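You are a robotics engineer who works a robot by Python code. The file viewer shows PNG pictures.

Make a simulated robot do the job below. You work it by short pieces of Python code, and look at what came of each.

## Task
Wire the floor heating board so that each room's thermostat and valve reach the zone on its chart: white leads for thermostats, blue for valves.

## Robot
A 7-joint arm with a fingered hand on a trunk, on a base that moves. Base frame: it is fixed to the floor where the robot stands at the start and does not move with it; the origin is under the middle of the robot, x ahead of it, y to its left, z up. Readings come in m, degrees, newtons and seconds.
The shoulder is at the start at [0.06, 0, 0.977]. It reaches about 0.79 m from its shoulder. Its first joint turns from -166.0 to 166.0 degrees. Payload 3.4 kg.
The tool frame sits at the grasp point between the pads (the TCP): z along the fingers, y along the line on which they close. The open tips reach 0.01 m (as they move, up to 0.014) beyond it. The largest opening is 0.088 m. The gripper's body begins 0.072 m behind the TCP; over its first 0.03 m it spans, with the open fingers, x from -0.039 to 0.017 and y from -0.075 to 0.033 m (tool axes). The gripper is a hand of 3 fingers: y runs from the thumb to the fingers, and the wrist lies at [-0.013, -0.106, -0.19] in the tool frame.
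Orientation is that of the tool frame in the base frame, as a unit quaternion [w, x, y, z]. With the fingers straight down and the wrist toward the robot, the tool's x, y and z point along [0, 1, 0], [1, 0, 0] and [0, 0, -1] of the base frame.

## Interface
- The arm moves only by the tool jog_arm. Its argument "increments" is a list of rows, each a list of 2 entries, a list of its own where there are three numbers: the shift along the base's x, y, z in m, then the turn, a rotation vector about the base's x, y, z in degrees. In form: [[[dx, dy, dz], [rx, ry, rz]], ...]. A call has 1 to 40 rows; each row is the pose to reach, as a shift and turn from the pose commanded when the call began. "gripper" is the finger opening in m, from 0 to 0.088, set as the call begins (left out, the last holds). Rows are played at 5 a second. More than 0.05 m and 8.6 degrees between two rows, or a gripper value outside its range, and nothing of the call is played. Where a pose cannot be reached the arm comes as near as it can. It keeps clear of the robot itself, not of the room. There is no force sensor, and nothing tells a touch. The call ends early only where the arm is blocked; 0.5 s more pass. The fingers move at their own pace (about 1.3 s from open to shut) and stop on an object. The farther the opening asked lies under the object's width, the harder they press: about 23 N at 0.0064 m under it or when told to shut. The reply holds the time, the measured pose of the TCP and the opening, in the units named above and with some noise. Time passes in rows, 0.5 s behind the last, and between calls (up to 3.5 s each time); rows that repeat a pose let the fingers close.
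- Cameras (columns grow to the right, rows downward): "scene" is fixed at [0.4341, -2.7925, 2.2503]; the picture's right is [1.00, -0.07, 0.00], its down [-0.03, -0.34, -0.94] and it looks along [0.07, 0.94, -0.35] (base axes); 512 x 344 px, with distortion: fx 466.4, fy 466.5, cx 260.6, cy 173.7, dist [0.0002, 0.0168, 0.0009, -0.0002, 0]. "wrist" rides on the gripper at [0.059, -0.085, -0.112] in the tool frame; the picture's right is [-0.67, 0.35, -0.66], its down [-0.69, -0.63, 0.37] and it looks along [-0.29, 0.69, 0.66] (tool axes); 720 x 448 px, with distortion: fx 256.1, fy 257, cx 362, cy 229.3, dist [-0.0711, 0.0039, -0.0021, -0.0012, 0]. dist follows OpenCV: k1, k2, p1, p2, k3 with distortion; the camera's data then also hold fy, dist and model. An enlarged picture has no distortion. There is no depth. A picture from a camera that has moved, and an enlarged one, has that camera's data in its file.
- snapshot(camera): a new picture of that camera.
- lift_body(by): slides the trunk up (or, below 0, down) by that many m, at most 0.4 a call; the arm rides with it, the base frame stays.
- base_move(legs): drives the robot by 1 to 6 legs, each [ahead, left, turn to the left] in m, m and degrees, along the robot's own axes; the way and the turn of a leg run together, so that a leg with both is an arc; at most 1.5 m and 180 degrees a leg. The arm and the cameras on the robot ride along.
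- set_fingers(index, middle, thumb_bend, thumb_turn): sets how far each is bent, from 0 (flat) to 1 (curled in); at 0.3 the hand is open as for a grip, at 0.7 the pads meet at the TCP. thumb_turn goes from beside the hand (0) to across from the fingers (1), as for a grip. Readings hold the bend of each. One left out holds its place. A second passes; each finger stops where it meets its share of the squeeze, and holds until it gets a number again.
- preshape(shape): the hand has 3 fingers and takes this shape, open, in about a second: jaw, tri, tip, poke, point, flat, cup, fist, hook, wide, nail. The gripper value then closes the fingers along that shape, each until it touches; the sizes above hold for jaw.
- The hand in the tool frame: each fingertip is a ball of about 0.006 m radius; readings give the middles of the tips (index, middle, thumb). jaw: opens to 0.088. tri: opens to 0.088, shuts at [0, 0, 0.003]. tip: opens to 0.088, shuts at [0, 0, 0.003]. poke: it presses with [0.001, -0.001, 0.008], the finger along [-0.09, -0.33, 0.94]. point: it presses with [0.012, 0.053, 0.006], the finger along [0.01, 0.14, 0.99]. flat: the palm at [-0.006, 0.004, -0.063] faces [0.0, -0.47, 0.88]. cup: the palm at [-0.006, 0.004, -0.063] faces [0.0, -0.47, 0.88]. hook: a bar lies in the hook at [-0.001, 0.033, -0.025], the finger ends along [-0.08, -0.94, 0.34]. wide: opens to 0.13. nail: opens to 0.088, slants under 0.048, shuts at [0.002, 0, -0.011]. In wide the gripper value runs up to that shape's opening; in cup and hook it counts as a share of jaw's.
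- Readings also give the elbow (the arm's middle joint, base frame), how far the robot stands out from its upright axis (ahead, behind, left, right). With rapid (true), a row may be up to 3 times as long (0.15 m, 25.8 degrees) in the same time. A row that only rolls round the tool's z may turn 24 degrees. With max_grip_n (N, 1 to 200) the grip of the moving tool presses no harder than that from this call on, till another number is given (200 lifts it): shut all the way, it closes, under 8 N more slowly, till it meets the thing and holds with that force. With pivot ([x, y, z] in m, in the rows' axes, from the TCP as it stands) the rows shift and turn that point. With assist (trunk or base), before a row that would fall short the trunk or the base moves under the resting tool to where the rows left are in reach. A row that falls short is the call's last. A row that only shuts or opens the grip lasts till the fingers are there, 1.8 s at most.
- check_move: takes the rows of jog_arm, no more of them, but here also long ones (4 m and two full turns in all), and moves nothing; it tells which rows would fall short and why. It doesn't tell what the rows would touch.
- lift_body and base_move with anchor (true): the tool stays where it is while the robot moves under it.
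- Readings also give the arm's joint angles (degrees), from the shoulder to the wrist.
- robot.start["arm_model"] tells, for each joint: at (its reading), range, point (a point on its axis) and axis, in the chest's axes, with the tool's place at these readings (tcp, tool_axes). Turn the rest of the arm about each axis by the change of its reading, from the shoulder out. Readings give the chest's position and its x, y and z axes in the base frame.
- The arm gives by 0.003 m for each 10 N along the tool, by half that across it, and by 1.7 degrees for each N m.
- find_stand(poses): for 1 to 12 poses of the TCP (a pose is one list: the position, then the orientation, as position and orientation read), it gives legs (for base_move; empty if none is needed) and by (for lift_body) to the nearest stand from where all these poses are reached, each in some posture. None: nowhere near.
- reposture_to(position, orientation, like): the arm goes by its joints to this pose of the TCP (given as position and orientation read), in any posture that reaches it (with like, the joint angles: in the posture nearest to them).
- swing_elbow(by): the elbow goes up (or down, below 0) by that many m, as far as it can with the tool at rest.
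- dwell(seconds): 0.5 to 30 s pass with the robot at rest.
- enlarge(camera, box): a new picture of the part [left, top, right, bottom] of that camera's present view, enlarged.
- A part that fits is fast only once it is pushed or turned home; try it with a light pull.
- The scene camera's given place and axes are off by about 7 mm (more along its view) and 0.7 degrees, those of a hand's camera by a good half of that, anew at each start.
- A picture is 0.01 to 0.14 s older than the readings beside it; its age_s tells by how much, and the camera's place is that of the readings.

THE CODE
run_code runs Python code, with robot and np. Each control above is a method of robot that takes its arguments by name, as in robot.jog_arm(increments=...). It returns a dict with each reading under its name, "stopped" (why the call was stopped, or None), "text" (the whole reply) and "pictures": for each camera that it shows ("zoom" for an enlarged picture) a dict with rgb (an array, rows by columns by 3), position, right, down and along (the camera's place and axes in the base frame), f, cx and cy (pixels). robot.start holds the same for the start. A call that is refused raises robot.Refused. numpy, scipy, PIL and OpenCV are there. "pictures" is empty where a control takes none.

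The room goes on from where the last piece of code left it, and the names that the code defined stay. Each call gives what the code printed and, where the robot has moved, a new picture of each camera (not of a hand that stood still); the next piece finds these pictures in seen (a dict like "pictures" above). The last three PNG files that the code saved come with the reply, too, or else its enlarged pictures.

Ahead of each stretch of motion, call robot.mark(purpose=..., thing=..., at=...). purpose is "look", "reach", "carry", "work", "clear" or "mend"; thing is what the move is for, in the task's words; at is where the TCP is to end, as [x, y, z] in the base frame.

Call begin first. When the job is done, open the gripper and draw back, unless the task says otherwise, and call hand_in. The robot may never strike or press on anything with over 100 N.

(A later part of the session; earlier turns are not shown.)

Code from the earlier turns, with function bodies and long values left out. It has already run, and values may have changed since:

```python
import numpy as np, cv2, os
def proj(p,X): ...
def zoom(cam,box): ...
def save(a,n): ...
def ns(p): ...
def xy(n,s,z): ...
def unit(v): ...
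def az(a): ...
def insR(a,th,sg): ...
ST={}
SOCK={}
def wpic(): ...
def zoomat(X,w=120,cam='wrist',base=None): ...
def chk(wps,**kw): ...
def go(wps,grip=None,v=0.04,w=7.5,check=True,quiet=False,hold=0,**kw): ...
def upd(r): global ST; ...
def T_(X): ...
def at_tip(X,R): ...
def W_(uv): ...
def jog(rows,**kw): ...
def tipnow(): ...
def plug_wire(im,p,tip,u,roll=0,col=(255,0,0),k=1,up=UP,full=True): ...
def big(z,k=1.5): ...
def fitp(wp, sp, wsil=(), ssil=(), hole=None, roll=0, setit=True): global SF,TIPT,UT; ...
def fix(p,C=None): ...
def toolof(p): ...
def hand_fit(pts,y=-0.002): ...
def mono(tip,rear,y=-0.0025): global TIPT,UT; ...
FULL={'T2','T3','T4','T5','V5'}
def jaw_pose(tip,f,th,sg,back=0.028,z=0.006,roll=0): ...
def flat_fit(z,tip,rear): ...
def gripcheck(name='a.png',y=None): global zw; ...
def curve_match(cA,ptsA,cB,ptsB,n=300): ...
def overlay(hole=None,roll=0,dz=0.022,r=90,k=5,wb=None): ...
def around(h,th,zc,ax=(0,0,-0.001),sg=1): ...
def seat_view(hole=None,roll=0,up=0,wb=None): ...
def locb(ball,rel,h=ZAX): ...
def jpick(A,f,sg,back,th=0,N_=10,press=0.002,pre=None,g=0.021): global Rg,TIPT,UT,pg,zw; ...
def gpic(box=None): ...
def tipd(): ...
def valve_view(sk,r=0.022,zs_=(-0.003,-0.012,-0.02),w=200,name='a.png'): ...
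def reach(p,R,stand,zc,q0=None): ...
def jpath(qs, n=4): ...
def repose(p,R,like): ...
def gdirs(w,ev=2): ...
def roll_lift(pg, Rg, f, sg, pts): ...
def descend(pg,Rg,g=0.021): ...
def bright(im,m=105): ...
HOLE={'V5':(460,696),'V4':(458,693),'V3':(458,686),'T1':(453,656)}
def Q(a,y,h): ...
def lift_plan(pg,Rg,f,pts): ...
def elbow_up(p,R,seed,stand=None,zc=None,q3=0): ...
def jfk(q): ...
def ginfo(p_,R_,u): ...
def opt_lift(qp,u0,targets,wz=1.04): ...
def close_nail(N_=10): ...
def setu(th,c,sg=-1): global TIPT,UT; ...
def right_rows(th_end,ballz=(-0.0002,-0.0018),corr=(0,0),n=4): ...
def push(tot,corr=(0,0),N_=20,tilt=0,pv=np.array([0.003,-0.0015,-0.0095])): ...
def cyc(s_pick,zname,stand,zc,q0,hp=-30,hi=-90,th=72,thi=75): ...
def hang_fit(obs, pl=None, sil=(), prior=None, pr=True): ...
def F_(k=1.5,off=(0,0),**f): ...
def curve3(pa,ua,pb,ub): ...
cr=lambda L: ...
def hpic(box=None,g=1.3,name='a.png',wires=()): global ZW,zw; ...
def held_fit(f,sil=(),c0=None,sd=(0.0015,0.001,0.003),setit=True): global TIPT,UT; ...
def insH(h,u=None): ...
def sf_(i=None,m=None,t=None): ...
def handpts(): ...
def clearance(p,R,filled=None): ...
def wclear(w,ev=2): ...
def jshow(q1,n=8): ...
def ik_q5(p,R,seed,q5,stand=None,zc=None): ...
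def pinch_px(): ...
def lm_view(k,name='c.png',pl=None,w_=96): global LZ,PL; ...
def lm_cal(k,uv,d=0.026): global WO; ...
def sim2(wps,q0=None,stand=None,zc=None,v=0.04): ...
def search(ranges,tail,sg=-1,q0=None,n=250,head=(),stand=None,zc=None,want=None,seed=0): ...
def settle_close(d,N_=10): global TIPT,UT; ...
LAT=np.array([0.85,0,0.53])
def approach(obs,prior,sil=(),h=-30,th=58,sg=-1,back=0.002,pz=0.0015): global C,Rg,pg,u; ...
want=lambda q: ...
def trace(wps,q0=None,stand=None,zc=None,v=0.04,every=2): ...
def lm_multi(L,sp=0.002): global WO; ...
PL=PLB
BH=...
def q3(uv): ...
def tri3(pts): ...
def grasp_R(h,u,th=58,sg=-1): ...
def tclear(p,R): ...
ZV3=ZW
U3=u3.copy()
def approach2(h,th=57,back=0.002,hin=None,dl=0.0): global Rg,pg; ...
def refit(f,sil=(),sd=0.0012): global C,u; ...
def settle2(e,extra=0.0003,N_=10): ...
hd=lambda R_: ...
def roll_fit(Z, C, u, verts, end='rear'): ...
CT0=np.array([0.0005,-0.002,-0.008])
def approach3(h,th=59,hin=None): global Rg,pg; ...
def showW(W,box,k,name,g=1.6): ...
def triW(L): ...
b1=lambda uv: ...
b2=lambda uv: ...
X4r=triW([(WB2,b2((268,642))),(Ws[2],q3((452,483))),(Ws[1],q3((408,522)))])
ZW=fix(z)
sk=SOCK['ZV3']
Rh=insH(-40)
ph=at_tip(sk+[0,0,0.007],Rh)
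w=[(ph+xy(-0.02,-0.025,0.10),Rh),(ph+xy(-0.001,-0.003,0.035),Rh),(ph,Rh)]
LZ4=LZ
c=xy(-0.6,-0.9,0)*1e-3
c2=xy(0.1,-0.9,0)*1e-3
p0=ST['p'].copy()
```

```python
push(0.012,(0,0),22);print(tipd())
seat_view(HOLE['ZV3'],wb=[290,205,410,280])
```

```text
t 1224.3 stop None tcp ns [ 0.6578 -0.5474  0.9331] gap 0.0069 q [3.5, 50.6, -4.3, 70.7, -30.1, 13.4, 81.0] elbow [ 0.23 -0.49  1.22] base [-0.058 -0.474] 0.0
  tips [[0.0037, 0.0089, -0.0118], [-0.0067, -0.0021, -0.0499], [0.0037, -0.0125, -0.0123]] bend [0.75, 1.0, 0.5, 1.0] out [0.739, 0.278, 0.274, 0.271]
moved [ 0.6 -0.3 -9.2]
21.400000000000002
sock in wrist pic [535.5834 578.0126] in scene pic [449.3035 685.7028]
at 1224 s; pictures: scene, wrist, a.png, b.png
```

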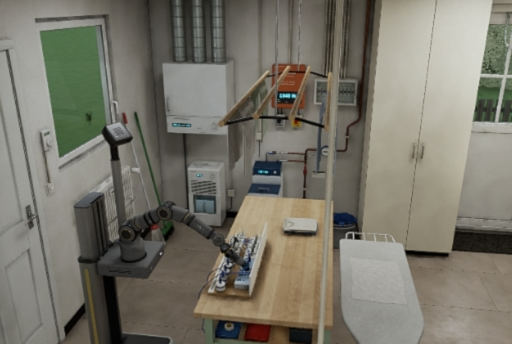

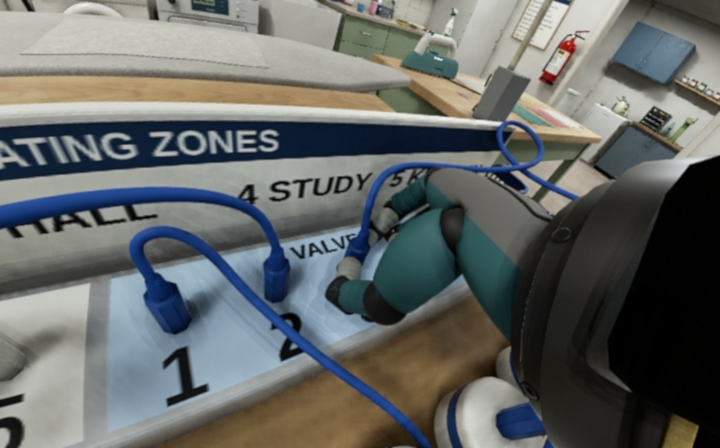

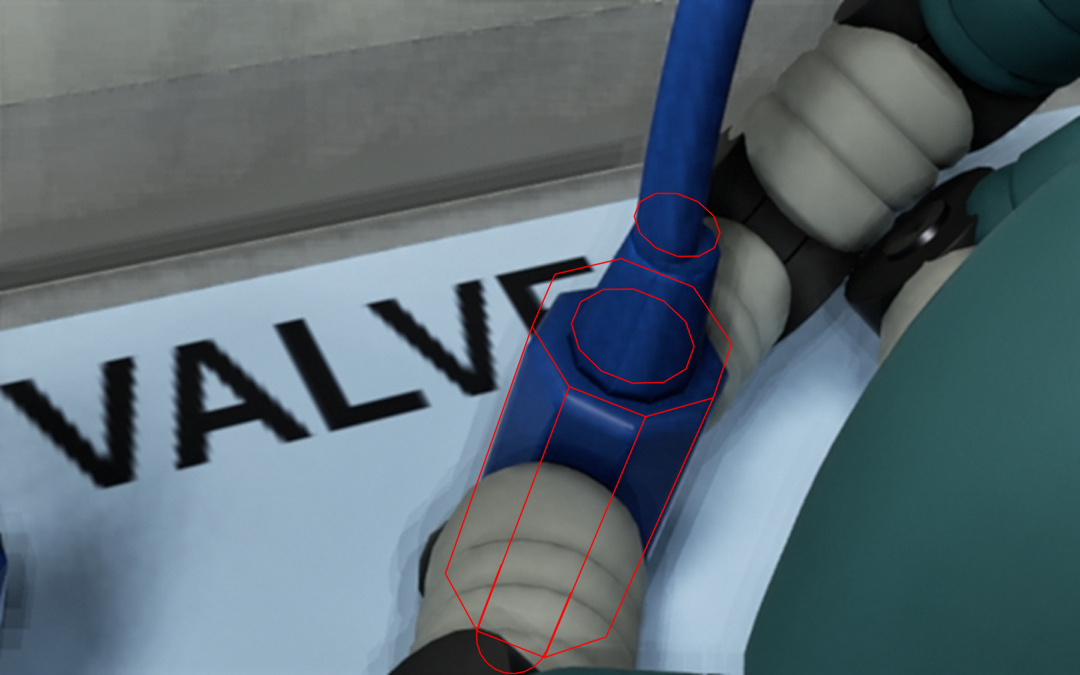

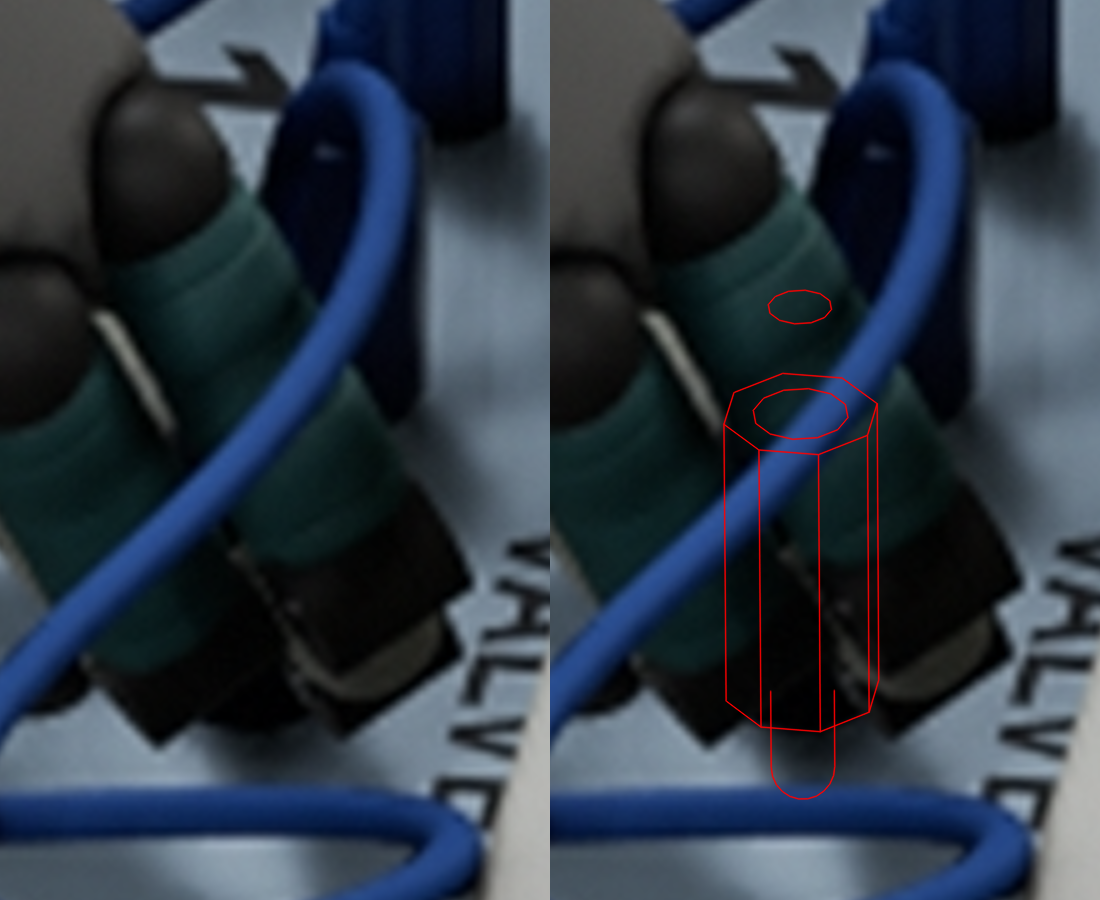

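```python
FULL.add('ZV3') if isinstance(FULL,set) else FULL.append('ZV3')
R_=ST['R'].copy();p0=ST['p'].copy()
pe=xy(0.56,-0.565,1.085)
robot.mark(purpose='clear',thing='blue lead of the HALL valve',at=pe.tolist())
upd(robot.jog_arm(increments=[[[0,0,0.0035],[0,0,0]],[[0,0,0.005],[0,0,0]]],gripper=0.021))
w=[(ST['p']+az(-35)*0.016+[0,0,0.023],R_),(p0+az(-18)*0.045+[0,0,0.08],R_),(pe,insR(-30,64,-1))]
go(w,v=0.035)
WO=np.zeros(3)
z=zoomat(xy(0.59,-0.62,0.95),80,'scene');save(big(z),'a.png');ZS=fix(z)
hpic([170,200,430,360],g=1.0,name='b.png')
```

```text
t 1227.3 stop None tcp ns [ 0.5598 -0.5662  1.085 ] gap 0.0224 q [4.3, 19.5, -3.0, 88.8, -27.8, 33.2, 80.4] elbow [ 0.12 -0.48  1.32] base [-0.058 -0.474] 0.0
  tips [[0.0027, 0.0166, -0.0106], [-0.0084, -0.0034, -0.0395], [0.0017, -0.0167, -0.0119]] bend [0.71, 0.93, 0.5, 1.0] out [0.638, 0.278, 0.274, 0.271]
  err mm [-0.2 -1.2  0. ] deg [ 0.14 -0.15 -0.09] rows 8
at 1227 s; pictures: scene, wrist, a.png, b.png
```

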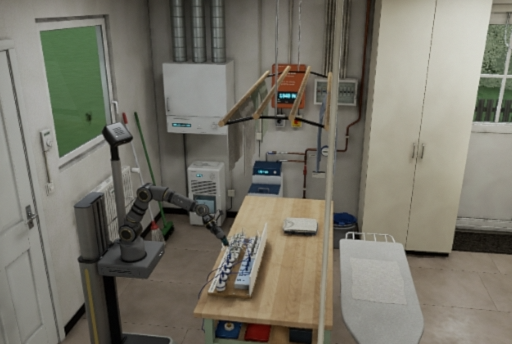

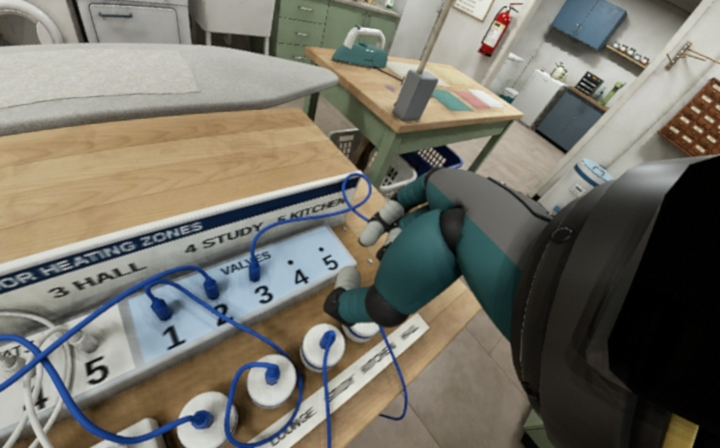

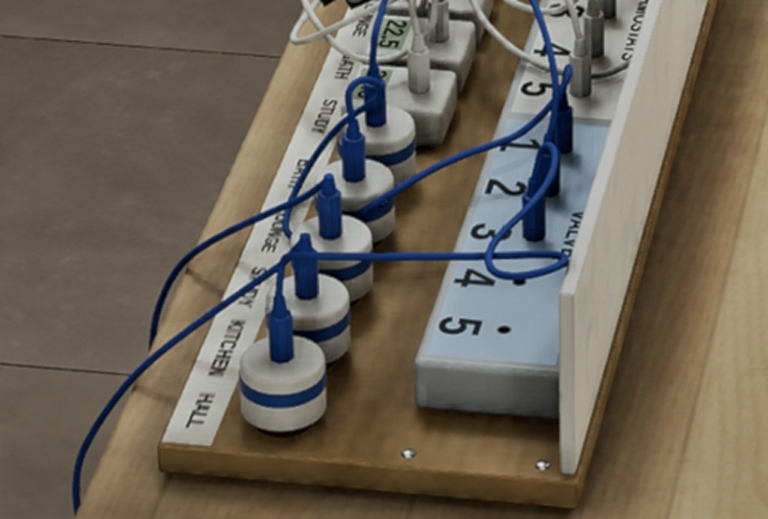

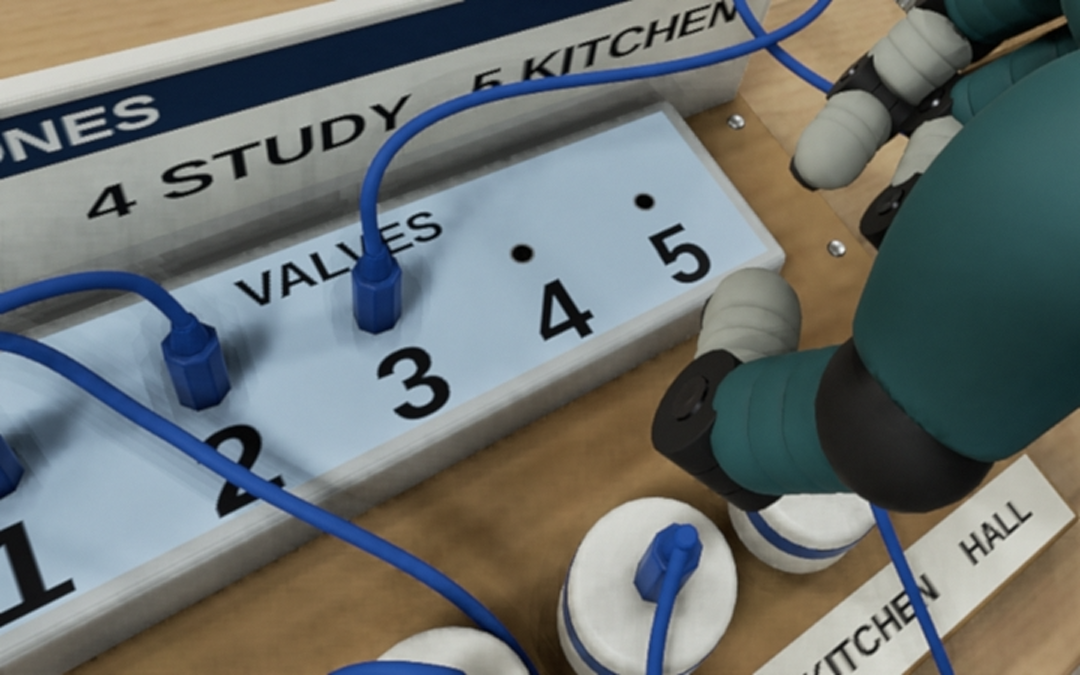

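```python
ua=[W_(a) for a in[(372,215),(385,150),(440,110),(520,88),(600,76),(680,63),(750,45),(810,15)]]
ub=[W_(a) for a in[(545,150),(555,155),(553,175),(532,205),(505,228),(490,250),(495,270),(520,275)]]
print(curve3(ZW,ua,ZS,ub).round(3))
Cg=BH['V3'];ug=U3
Rg=grasp_R(-30,ug,60);pg=Cg-Rg@(CT0+[0,0.001,0]);pre=pg+az(-15)*0.048+[0,0,0.010];print(tclear(pg,Rg))
wp,r=search([[(0.385,0.42),(-0.62,-0.50),(1.02,1.08),(-45,10),(55,78)],[(0.35,0.375),(-0.60,-0.50),(0.80,0.88),(-45,0),(55,75)]],[(pre,Rg)],n=250,want=lambda q:300*(q[1]<0))
trace(wp,every=2)
```

```text
[[ 0.666 -0.55   0.968  0.   ]
 [ 0.67  -0.555  0.989  0.002]
 [ 0.671 -0.57   0.997  0.   ]
 [ 0.672 -0.594  0.993  0.   ]
 [ 0.667 -0.617  0.994  0.   ]
 [ 0.66  -0.64   0.997  0.   ]
 [ 0.664 -0.674  0.987  0.   ]
 [ 0.658 -0.69   1.001  0.   ]]
{'ring': 69, 'drum': 82, 'cam': 57, 'body': 36, 'fing': 24, 'brk': 78}
[[0.398, -0.559, 1.034, -45.0, 70.147], [0.367, -0.6, 0.822, -45.0, 67.399]] {'q': [11.0, 81.0, 0.0, 99.0, 10.0, -31.0, 51.0], 'err': np.float64(0.0002), 'margin': 5, 'jump': 10, 'travel': 423}
0 [ 0.547 -0.566  1.083] [4.0, 17.0, -3.0, 92.0, -28.0, 32.0, 80.0] elb [ 0.11 -0.48  1.32] wr [ 0.41 -0.52  1.25] hand-table 215
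2 [ 0.485 -0.561  1.076] [6.0, 4.0, -2.0, 109.0, -27.0, 27.0, 75.0] elb [ 0.06 -0.48  1.34] wr [ 0.35 -0.52  1.24] hand-table 208
4 [ 0.415 -0.558  1.05 ] [7.0, -8.0, -4.0, 127.0, -22.0, 21.0, 62.0] elb [ 0.   -0.48  1.34] wr [ 0.28 -0.53  1.22] hand-table 187
6 [ 0.381 -0.57   0.986] [9.0, -6.0, -8.0, 138.0, -22.0, 7.0, 55.0] elb [ 0.01 -0.48  1.34] wr [ 0.25 -0.55  1.16] hand-table 139
8 [ 0.371 -0.588  0.914] [16.0, 7.0, -7.0, 142.0, -15.0, -11.0, 46.0] elb [ 0.06 -0.5   1.33] wr [ 0.24 -0.57  1.09] hand-table 84
10 [ 0.367 -0.599  0.839] [18.0, 25.0, -8.0, 140.0, -15.0, -28.0, 45.0] elb [ 0.14 -0.52  1.3 ] wr [ 0.23 -0.58  1.01] hand-table 59
12 [ 0.369 -0.596  0.764] [17.0, 43.0, -6.0, 132.0, -9.0, -36.0, 46.0] elb [ 0.2  -0.54  1.25] wr [ 0.24 -0.58  0.94] hand-table 72
14 [ 0.379 -0.58   0.691] [16.0, 60.0, -4.0, 121.0, -2.0, -37.0, 49.0] elb [ 0.24 -0.54  1.18] wr [ 0.26 -0.57  0.87] hand-table 90
16 [ 0.396 -0.554  0.622] [13.0, 74.0, -1.0, 107.0, 6.0, -34.0, 51.0] elb [ 0.26 -0.53  1.12] wr [ 0.28 -0.54  0.81] hand-table 94
18 [ 0.406 -0.539  0.589] [11.0, 81.0, 0.0, 99.0, 10.0, -31.0, 51.0] elb [ 0.26 -0.52  1.09] wr [ 0.3  -0.53  0.78] hand-table 103
at 1227 s; pictures: none, as the robot has not moved
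```

```python
robot.mark(purpose='reach',thing='blue lead of the STUDY valve',at=pg.tolist())
w=[(xy(0.40,-0.56,1.04),insR(-38,70,-1)),(xy(0.365,-0.575,0.81),insR(-38,70,-1)),(pre,Rg)];print(sim2(w))
go(w,grip=0.024,v=0.045)
WB4=fix(wpic());z=zoomat(Cg,120,'wrist');zw=z;ZW=fix(z);ST['p'],ST['R']=toolof(zw)
save(np.clip(big(zw)*1.8,0,255).astype(np.uint8),'a.png');print((proj(ZW,Cg)[0]+.5)*1.5,proj(WB4,X4r))
```

```text
{'q': [51.0, 93.0, 34.0, 99.0, -159.0, 42.0, 172.0], 'err': np.float64(0.0032), 'margin': 0, 'jump': 52, 'travel': 650}
t 1232.0 stop None tcp ns [ 0.4048 -0.5369  0.5867] gap 0.0238 q [62.5, 101.8, 42.2, 99.5, -160.0, 46.3, 155.1] elbow [ 0.14 -0.68  1.  ] base [-0.058 -0.474] 0.0
  tips [[0.0023, 0.0182, -0.0116], [-0.0084, -0.0034, -0.0395], [0.0015, -0.0182, -0.0117]] bend [0.7, 0.93, 0.5, 1.0] out [0.485, 0.278, 0.274, 0.283]
  err mm [-1.7  1.7 -2.4] deg [0.09 0.1  0.05] rows 17
[548.6464 344.2224] [[442.3714 148.145 ]]
at 1232 s; pictures: scene, wrist, a.png
```

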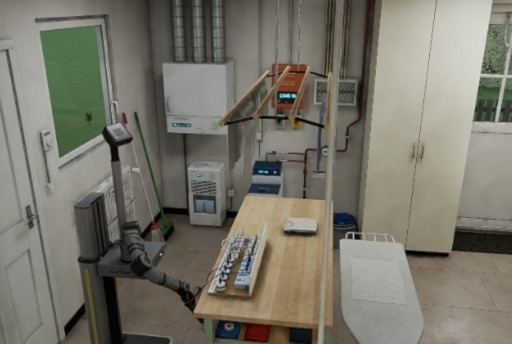

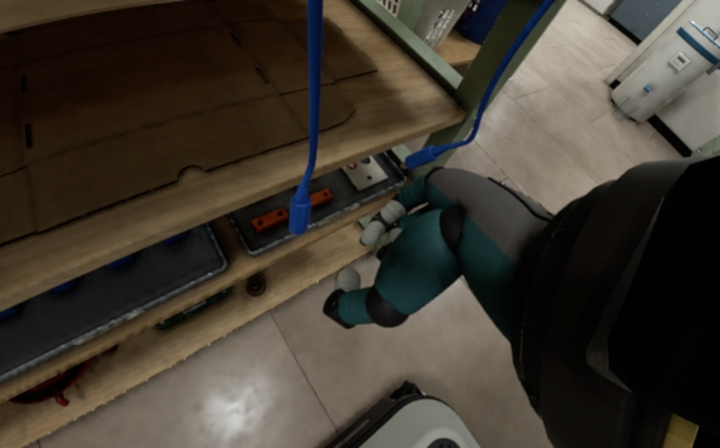

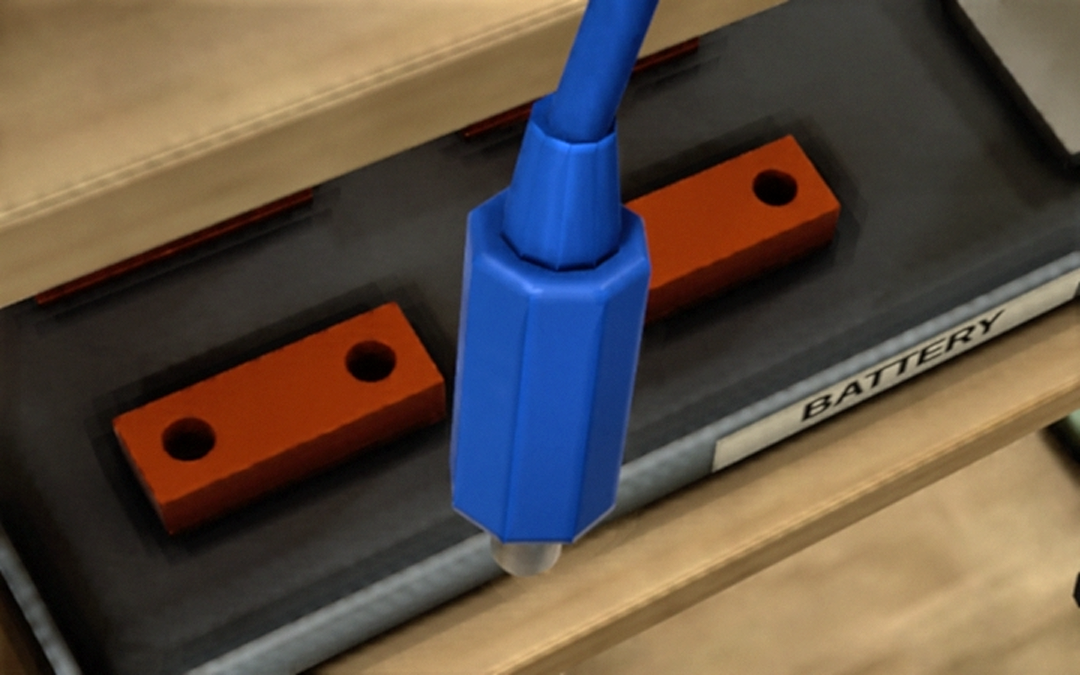

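```python
obs=[(ZW,F_(rel=(573,121),rear=(562,232),front=(534,487),ball=(526,541)),0.0002),(ZV3,F_(rel=(520,300),rear=(492,370),ball=(440,543)),0.001)]
sil=[(ZW,[W_(a) for a in[(468,215),(651,270),(451,470),(616,500)]])]
C,u=hang_fit(obs[:1],sil=sil,prior=(Cg,np.array([0.005,0.005,0.003])))
C,u=hang_fit(obs,sil=sil,prior=(Cg,np.array([0.005,0.005,0.003])))
m3=roll_fit(ZW,C,u,[(453,508),(503,540),(571,542),(615,505)],'front')
save(plug_wire(np.clip(big(zw)*1.8,0,255).astype(np.uint8),ZW,C+u*(PL['pin']+0.013),u,k=1.5),'a.png')
z=zoom('wrist',[395,115,495,180]);ZV4c=fix(z);save(np.clip(big(z)*1.8,0,255).astype(np.uint8),'b.png')
for h in(m3-45,m3-90,m3):
    Rg=grasp_R(h,u,60);pg=C-Rg@(CT0+[0,0.001,0]);hv=-unit(Rg[:,2]-u*(u@Rg[:,2]));w=[(pg+hv*0.016-u*0.003,Rg),(pg,Rg)];print(round(h),tclear(pg,Rg),sim2(w,v=0.014));chk(w,v=0.014)
```

```text
C [ 0.4487 -0.5271  0.5875] u [-0.19  0.18 -0.96] sd [1.3 0.7 2.5] [0.01 0.01 0.01] cost 2.3
C [ 0.4499 -0.5279  0.5852] u [-0.2   0.19 -0.96] sd [1.  0.6 1.9] [0.01 0.01 0.01] cost 6.6
94 6.7; 51 6.4; 4 6.5; -43 6.4; flats at -63 -18 27
-18 {'ring': 65, 'drum': 70, 'cam': 39, 'body': 44, 'fing': 33, 'brk': 61} {'q': [51.0, 108.0, 50.0, 85.0, -148.0, 54.0, 155.0], 'err': np.float64(0.0), 'margin': 4, 'jump': 4, 'travel': 62}
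6 every row is in reach
fingertips at the last pose, as now bent (base frame): [[0.331, -0.631, 0.586], [0.31, -0.618, 0.613], [0.328, -0.597, 0.595]]
-63 {'ring': 62, 'drum': 91, 'cam': 93, 'body': 16, 'fing': 5, 'brk': 93} {'q': [57.0, 103.0, 40.0, 77.0, -164.0, 5.0, 138.0], 'err': np.float64(0.0001), 'margin': 0, 'jump': 9, 'travel': 102}
8 every row is in reach
fingertips at the last pose, as now bent (base frame): [[0.344, -0.624, 0.585], [0.317, -0.634, 0.608], [0.317, -0.603, 0.596]]
27 {'ring': 21, 'drum': 6, 'cam': -36, 'body': 19, 'fing': 25, 'brk': -14} {'q': [28.0, 118.0, 67.0, 55.0, -128.0, 83.0, 168.0], 'err': np.float64(0.0028), 'margin': 0, 'jump': 9, 'travel': 215}
11 every row is in reach
fingertips at the last pose, as now bent (base frame): [[0.318, -0.627, 0.589], [0.317, -0.602, 0.616], [0.34, -0.599, 0.593]]
at 1232 s; pictures: scene, wrist, a.png, b.png
```

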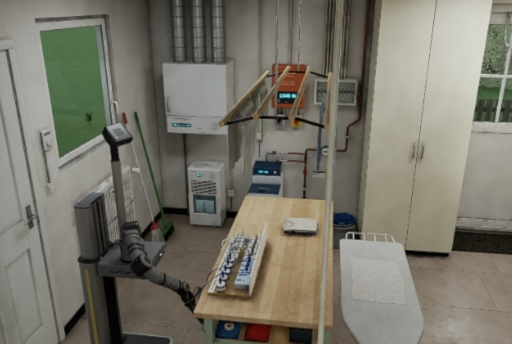

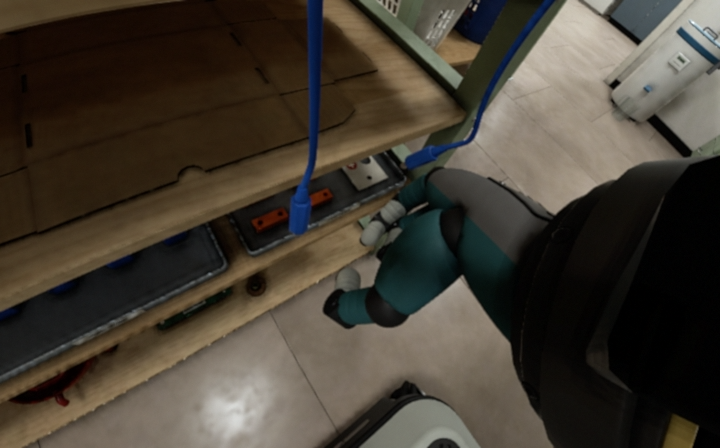

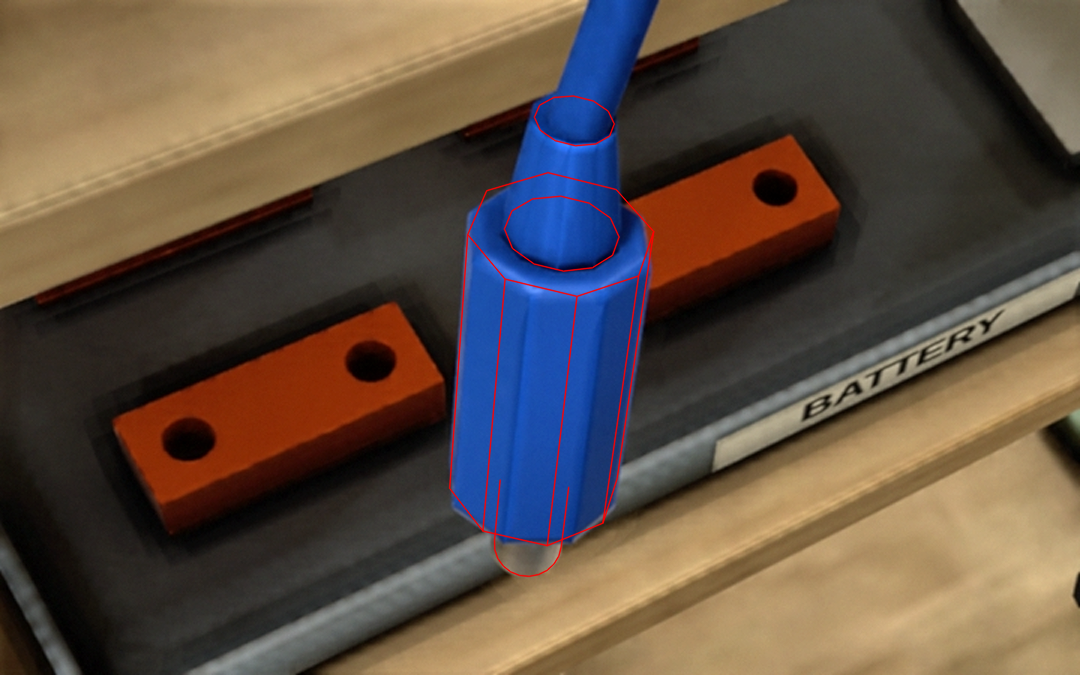

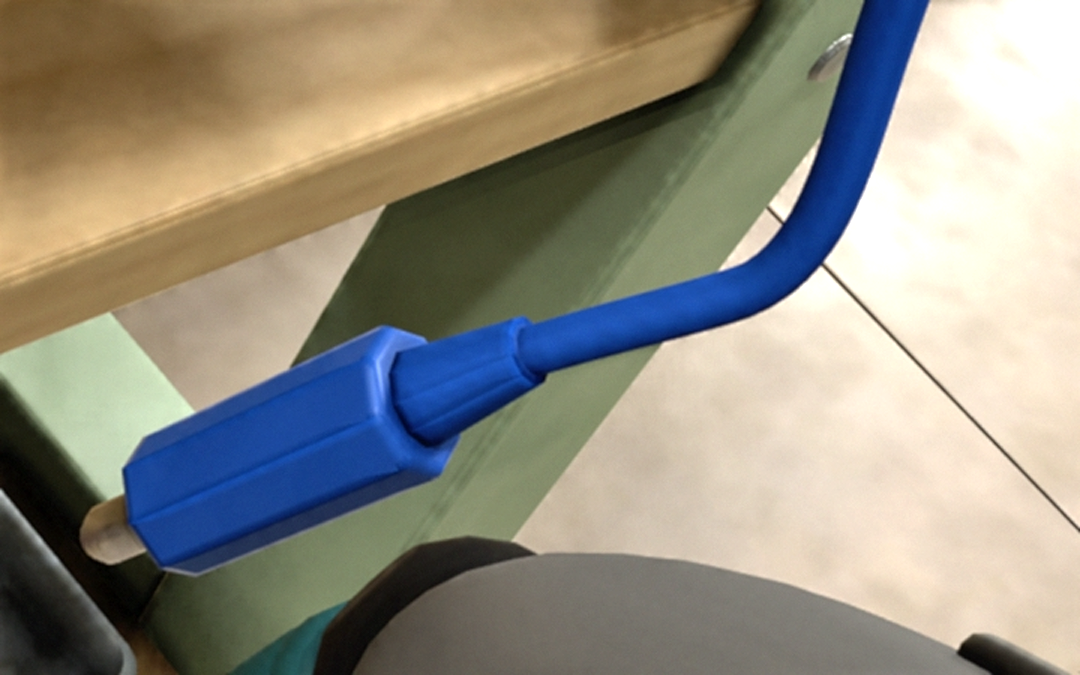

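```python
sk=SOCK['ZV4']
TIPT=np.array([-0.0105,-0.0018,0.0115]);UT=unit(np.array([-0.515,0,0.857]))
for h in(-10,-20,-30,-40,-50):
    Rh=insR(h,58,-1);print(h,clearance(at_tip(sk-[0,0,0.0098],Rh),Rh))
Rg=grasp_R(-18,u,60);pg=C-Rg@(CT0+[0,0.001,0])
Rh=insR(-40,58,-1);ph=at_tip(sk+[0,0,0.008],Rh)
head=[(pg+az(-10)*0.04+[0,0,0.03],Rg)]
wp,r=search([[(0.36,0.385),(-0.60,-0.50),(0.78,0.88),(-45,0),(55,78)],[(0.39,0.42),(-0.62,-0.50),(1.03,1.08),(-50,0),(55,75)],[(0.53,0.56),(-0.62,-0.55),(1.12,1.135),(-45,-20),(55,65)]],[(ph+xy(-0.03,0,0.09),Rh),(ph,Rh)],head=head,q0=[51,108,50,85,-148,54,155],n=300,want=lambda q:300*(q[1]<0))
trace(wp,q0=[51,108,50,85,-148,54,155],every=2)
```

```text
-10 {'ring': ('V3', 14), 'drum': ('V2', 57), 'cam': ('chart', 79), 'body': ('V3', 24), 'fing': ('ZV3', 2), 'brk': ('V3', 89)}
-20 {'ring': ('V3', 9), 'drum': ('V2', 62), 'cam': ('ZV2', 89), 'body': ('V3', 17), 'fing': ('ZV3', 9), 'brk': ('V3', 83)}
-30 {'ring': ('V3', 10), 'drum': ('V3', 64), 'cam': ('V2', 81), 'body': ('V3', 9), 'fing': ('floor', 11), 'brk': ('V3', 79)}
-40 {'ring': ('V3', 16), 'drum': ('V3', 64), 'cam': ('V2', 77), 'body': ('V3', 5), 'fing': ('floor', 11), 'brk': ('V3', 78)}
-50 {'ring': ('V4', 13), 'drum': ('V4', 65), 'cam': ('V2', 75), 'body': ('V3', 18), 'fing': ('floor', 11), 'brk': ('V3', 79)}
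[[0.373, -0.542, 0.78, -5.257, 78.0], [0.42, -0.516, 1.03, -14.223, 67.379], [0.547, -0.612, 1.124, -20.351, 60.758]] {'q': [49.0, 88.0, 93.0, 67.0, -119.0, 55.0, 88.0], 'err': np.float64(0.0), 'margin': 10, 'jump': 9, 'travel': 529}
0 [ 0.442 -0.531  0.584] [53.0, 107.0, 49.0, 89.0, -149.0, 55.0, 156.0] elb [ 0.17 -0.65  0.98] wr [ 0.34 -0.5   0.78] hand-table 76
2 [ 0.401 -0.536  0.632] [60.0, 99.0, 49.0, 107.0, -148.0, 65.0, 159.0] elb [ 0.15 -0.68  1.01] wr [ 0.31 -0.49  0.82] hand-table 61
4 [ 0.381 -0.54   0.707] [61.0, 90.0, 56.0, 119.0, -138.0, 81.0, 159.0] elb [ 0.15 -0.69  1.06] wr [ 0.3  -0.47  0.9 ] hand-table 47
6 [ 0.373 -0.542  0.785] [60.0, 83.0, 67.0, 125.0, -125.0, 95.0, 158.0] elb [ 0.16 -0.68  1.09] wr [ 0.31 -0.44  0.97] hand-table 51
8 [ 0.379 -0.537  0.862] [66.0, 77.0, 79.0, 131.0, -118.0, 98.0, 153.0] elb [ 0.14 -0.69  1.13] wr [ 0.3  -0.44  1.04] hand-table 70
10 [ 0.392 -0.528  0.939] [69.0, 72.0, 93.0, 131.0, -110.0, 100.0, 147.0] elb [ 0.13 -0.69  1.16] wr [ 0.3  -0.44  1.12] hand-table 103
12 [ 0.413 -0.518  1.014] [68.0, 69.0, 104.0, 125.0, -105.0, 102.0, 139.0] elb [ 0.12 -0.68  1.18] wr [ 0.31 -0.43  1.19] hand-table 158
14 [ 0.452 -0.541  1.072] [69.0, 68.0, 109.0, 114.0, -105.0, 99.0, 127.0] elb [ 0.12 -0.68  1.19] wr [ 0.34 -0.47  1.24] hand-table 206
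16 [ 0.501 -0.59   1.109] [68.0, 68.0, 109.0, 100.0, -108.0, 92.0, 113.0] elb [ 0.12 -0.68  1.19] wr [ 0.38 -0.52  1.27] hand-table 240
18 [ 0.565 -0.608  1.118] [60.0, 70.0, 106.0, 83.0, -110.0, 82.0, 101.0] elb [ 0.15 -0.67  1.18] wr [ 0.42 -0.56  1.28] hand-table 248
20 [ 0.617 -0.595  1.062] [55.0, 78.0, 101.0, 76.0, -112.0, 68.0, 90.0] elb [ 0.18 -0.66  1.14] wr [ 0.47 -0.58  1.22] hand-table 191
22 [ 0.65  -0.59   0.991] [50.0, 85.0, 96.0, 69.0, -116.0, 59.0, 87.0] elb [ 0.19 -0.65  1.1 ] wr [ 0.5  -0.58  1.15] hand-table 121
24 [ 0.658 -0.592  0.953] [49.0, 88.0, 93.0, 67.0, -119.0, 55.0, 88.0] elb [ 0.2  -0.65  1.09] wr [ 0.5  -0.58  1.11] hand-table 83
at 1232 s; pictures: none, as the robot has not moved
```

```python
approach3(-18,60)
hpic([290,205,410,280],g=1.8);print(T_(C))
```

```text
{'ring': 65, 'drum': 70, 'cam': 38, 'body': 44, 'fing': 34, 'brk': 60}
t 1233.6 stop None tcp ns [ 0.4532 -0.5269  0.578 ] gap 0.0238 q [51.1, 107.3, 49.7, 85.9, -147.5, 53.7, 154.8] elbow [ 0.18 -0.65  0.98] base [-0.058 -0.474] 0.0
  tips [[0.0023, 0.0182, -0.0116], [-0.0084, -0.0034, -0.0395], [0.0015, -0.0182, -0.0117]] bend [0.7, 0.93, 0.5, 1.0] out [0.523, 0.278, 0.274, 0.271]
  err mm [ 1.1 -0.6  0.5] deg [-0.03 -0.27  0.16] rows 6
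[-0.5 -1.8 -7.7]
at 1234 s; pictures: scene, wrist, a.png
```

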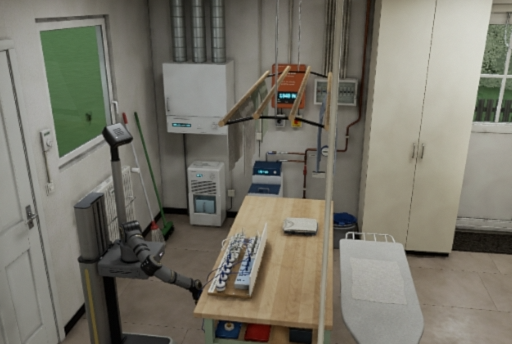

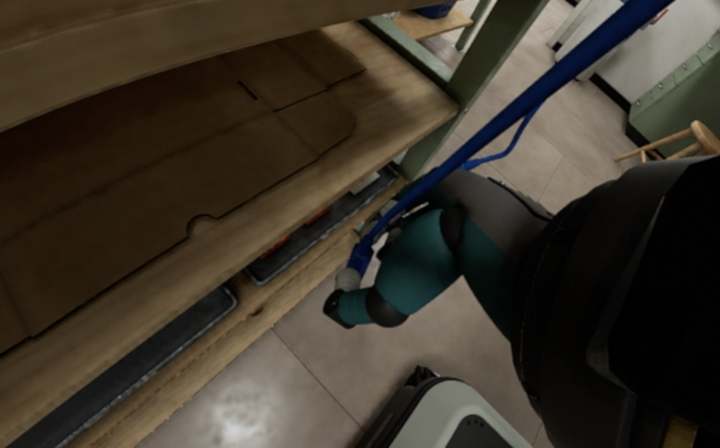

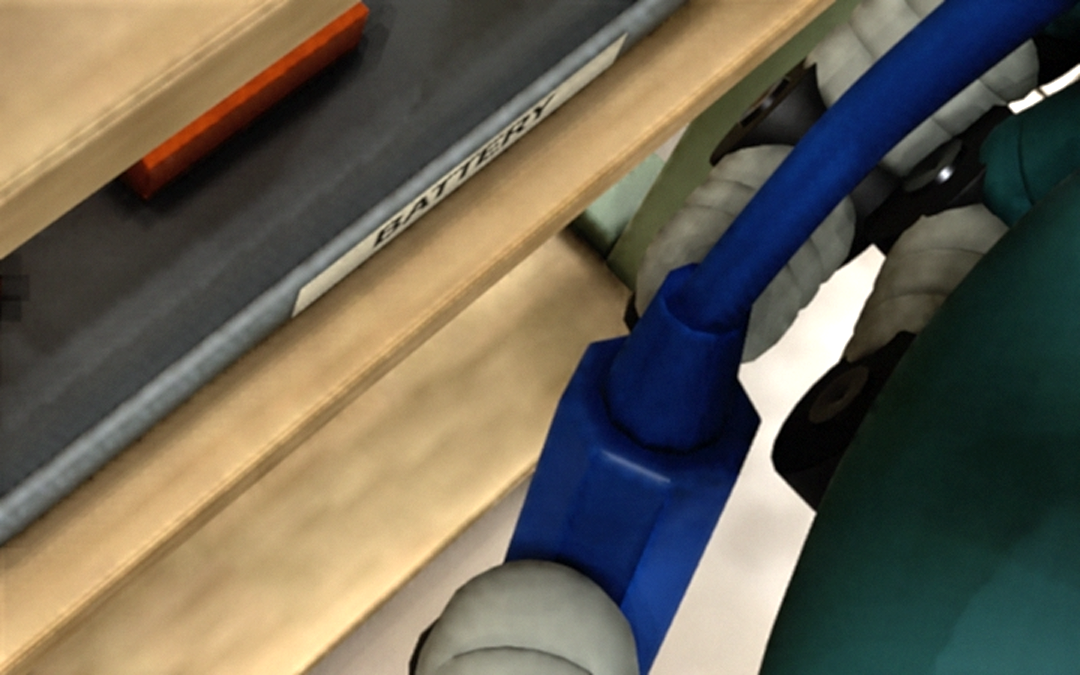

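```python
hpic([290,205,410,280],g=1.8,name='b.png')
e=refit(dict(rel=(706,298),rear=(668,401)),[(562,395),(761,421),(506,555),(655,660)],sd=0.001)
```

```text
C [ 0.4493 -0.5281  0.5852] u [-0.2   0.2  -0.96] sd [0.2 0.5 0.9] [0.01 0.03 0.01] cost 1.6
C tool [-1.1 -1.7 -8. ] u tool [-0.5   -0.006  0.866] off: lat -1.36 y 0.3 axial 0.8
at 1234 s; pictures: b.png, a.png
```

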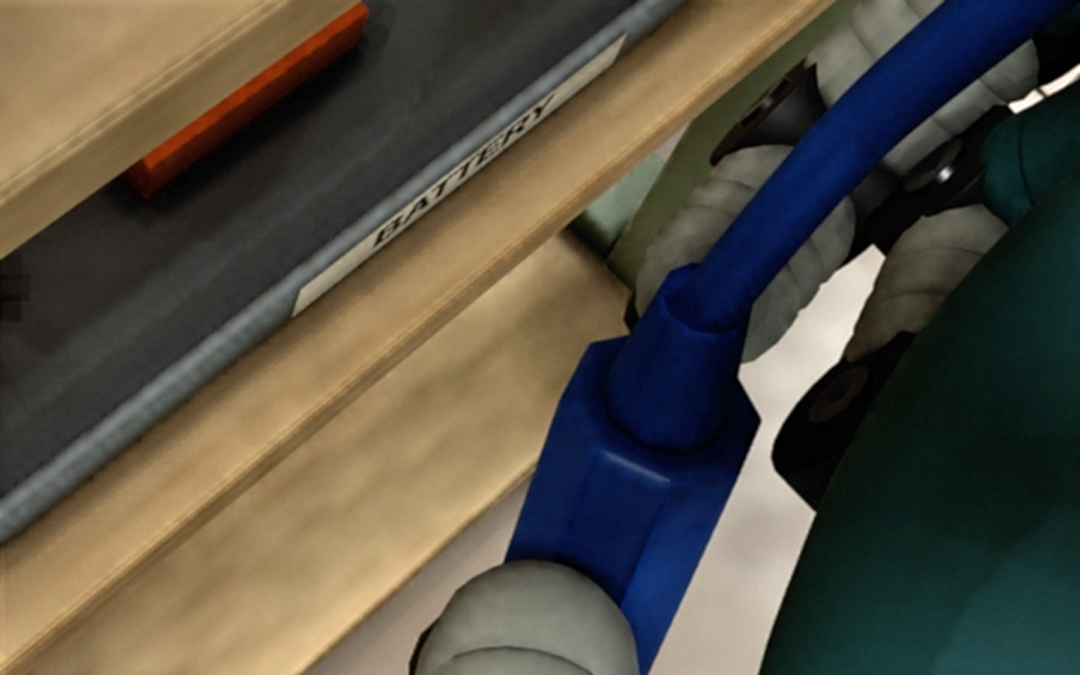

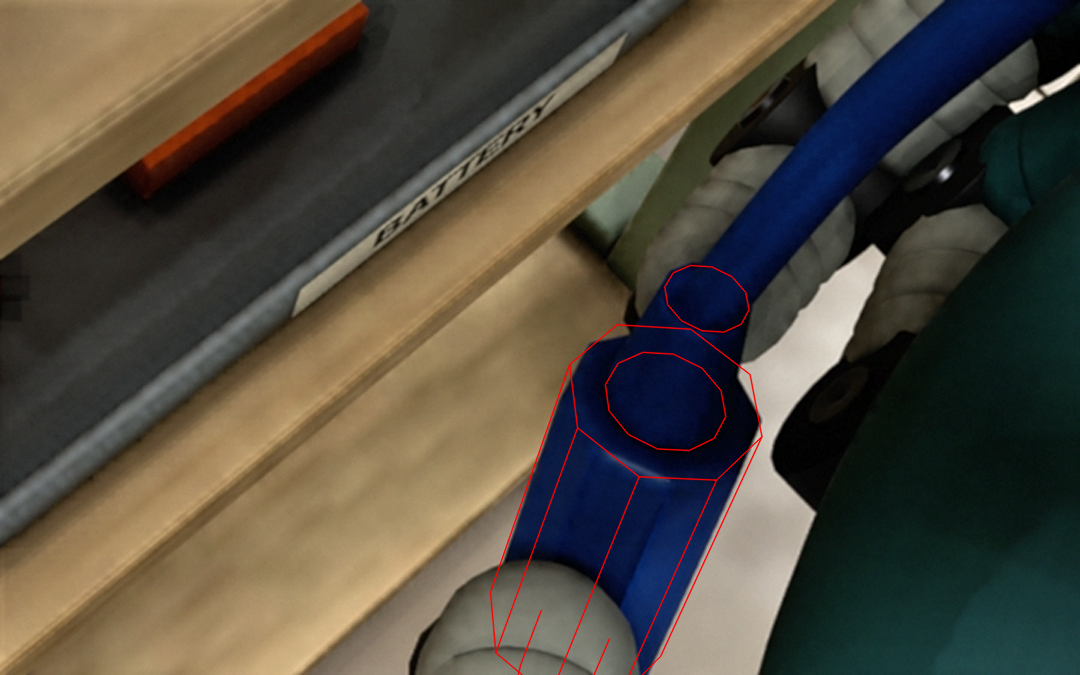

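```python
d=ST['R']@(-LAT*0.0016)
settle_close(d);hpic([290,205,410,280],g=2.0,wires=[(tipnow()-ST['R']@UT*(PL['pin']+0.013),ST['R']@UT)])
```

```text
t 1235.7 stop None tcp ns [ 0.4525 -0.5276  0.5802] gap 0.0083 q [51.4, 107.2, 49.6, 86.2, -147.6, 53.7, 154.9] elbow [ 0.17 -0.64  0.98] base [-0.058 -0.474] 0.0
  tips [[0.003, 0.0091, -0.0099], [-0.0078, -0.0031, -0.0436], [0.0026, -0.0113, -0.0127]] bend [0.74, 0.97, 0.5, 1.0] out [0.521, 0.278, 0.274, 0.271]
tipd 20.400000000000002
at 1236 s; pictures: scene, wrist, a.png
```

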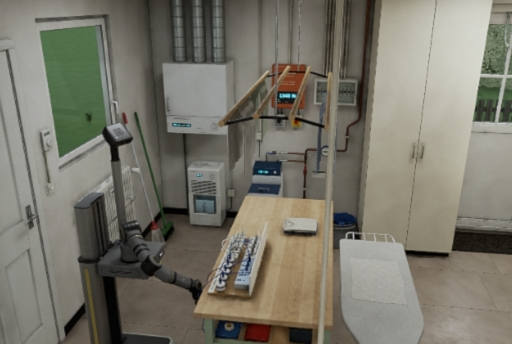

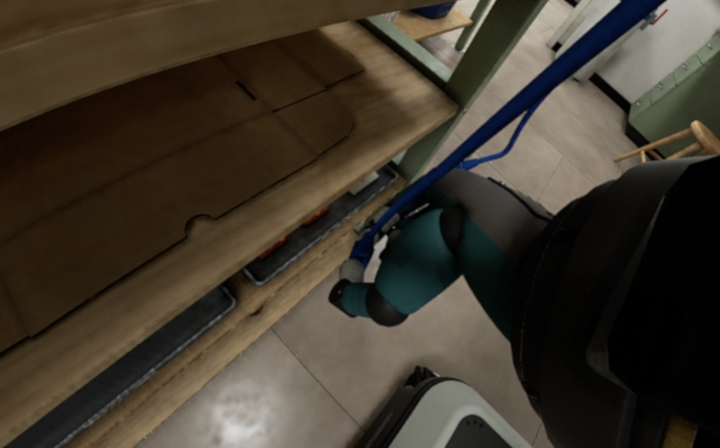

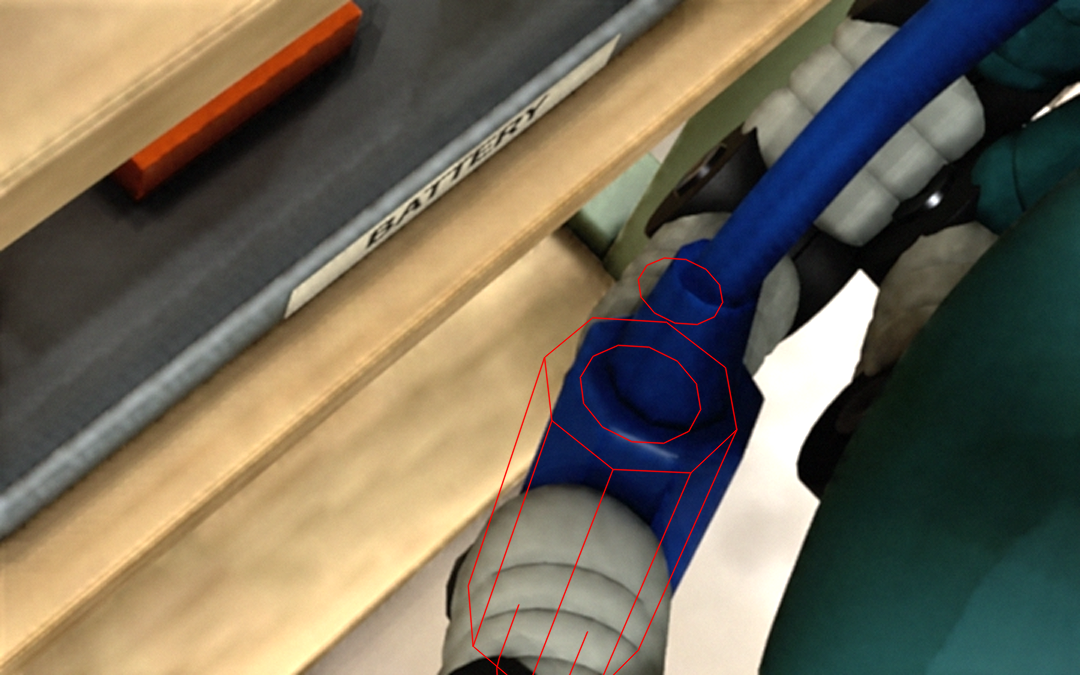

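```python
TIPT=TIPT-LAT*0.0014
Rh=insR(-48,58,-1);ph=at_tip(sk+[0,0,0.008],Rh)
head=[(ST['p']+az(-10)*0.04+[0,0,0.03],ST['R'])]
wp,r=search([[(0.36,0.38),(-0.58,-0.52),(0.78,0.88),(-45,0),(55,78)],[(0.39,0.415),(-0.58,-0.50),(1.03,1.08),(-50,0),(55,75)],[(0.53,0.56),(-0.61,-0.56),(1.12,1.135),(-45,-20),(55,65)]],[(ph+xy(-0.03,0,0.09),Rh),(ph,Rh)],head=head,n=300,want=lambda q:300*(q[1]<0))
trace(wp[:-2],every=3)
assert r['jump']<22 and r['margin']>=4
robot.mark(purpose='carry',thing='blue lead of the STUDY valve',at=ph.tolist())
go(wp[:-2],v=0.04,grip=0.0,max_grip_n=8);print(tipd())
sk0=sk;sk=tipnow().copy();overlay(None,wb=[290,205,410,280],dz=0.018);sk=sk0
z=zoomat(xy(0.52,-0.60,1.02),100,'scene');save(big(z),'c.png')
```

```text
[[0.379, -0.573, 0.791, -5.257, 78.0], [0.415, -0.5, 1.03, -23.747, 65.487], [0.547, -0.568, 1.124, -34.848, 58.442]] {'q': [50.0, 88.0, 94.0, 64.0, -111.0, 51.0, 75.0], 'err': np.float64(0.0), 'margin': 11, 'jump': 9, 'travel': 540}
0 [ 0.44  -0.53   0.587] [54.0, 106.0, 49.0, 90.0, -149.0, 55.0, 156.0] elb [ 0.17 -0.66  0.98] wr [ 0.34 -0.5   0.78] hand-table 76
3 [ 0.391 -0.55   0.675] [62.0, 92.0, 52.0, 114.0, -143.0, 72.0, 158.0] elb [ 0.15 -0.69  1.04] wr [ 0.31 -0.49  0.87] hand-table 46
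6 [ 0.379 -0.573  0.79 ] [64.0, 79.0, 66.0, 124.0, -124.0, 90.0, 154.0] elb [ 0.14 -0.69  1.11] wr [ 0.32 -0.47  0.97] hand-table 49
9 [ 0.385 -0.544  0.905] [73.0, 70.0, 86.0, 134.0, -114.0, 91.0, 146.0] elb [ 0.11 -0.7   1.17] wr [ 0.29 -0.46  1.08] hand-table 82
12 [ 0.409 -0.503  1.014] [73.0, 66.0, 105.0, 130.0, -104.0, 93.0, 135.0] elb [ 0.1  -0.69  1.19] wr [ 0.29 -0.44  1.18] hand-table 158
15 [ 0.484 -0.528  1.096] [72.0, 67.0, 110.0, 111.0, -104.0, 84.0, 113.0] elb [ 0.11 -0.69  1.19] wr [ 0.34 -0.49  1.26] hand-table 226
18 [ 0.547 -0.568  1.124] [66.0, 69.0, 108.0, 92.0, -105.0, 77.0, 98.0] elb [ 0.13 -0.68  1.18] wr [ 0.4  -0.54  1.28] hand-table 254
t 1240.1 stop None tcp ns [ 0.5448 -0.5686  1.1241] gap 0.0065 q [65.7, 68.1, 107.9, 91.5, -103.4, 76.7, 97.6] elbow [ 0.13 -0.67  1.18] base [-0.058 -0.474] 0.0
  tips [[0.0029, 0.0087, -0.0099], [-0.0071, -0.002, -0.0487], [0.0015, -0.0124, -0.0119]] bend [0.74, 1.0, 0.5, 1.0] out [0.622, 0.278, 0.274, 0.273]
  err mm [-2.1 -0.5 -0.3] deg [ 0.09  0.49 -0.17] rows 19
21.1
sock in wrist pic [541.2558 696.7636] in scene pic [455.3438 649.5721]
tip-sock [-0.1 -0.   0. ] u [ 0.0104  0.02   -0.9997]
at 1240 s; pictures: scene, wrist, a.png, b.png, c.png
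```

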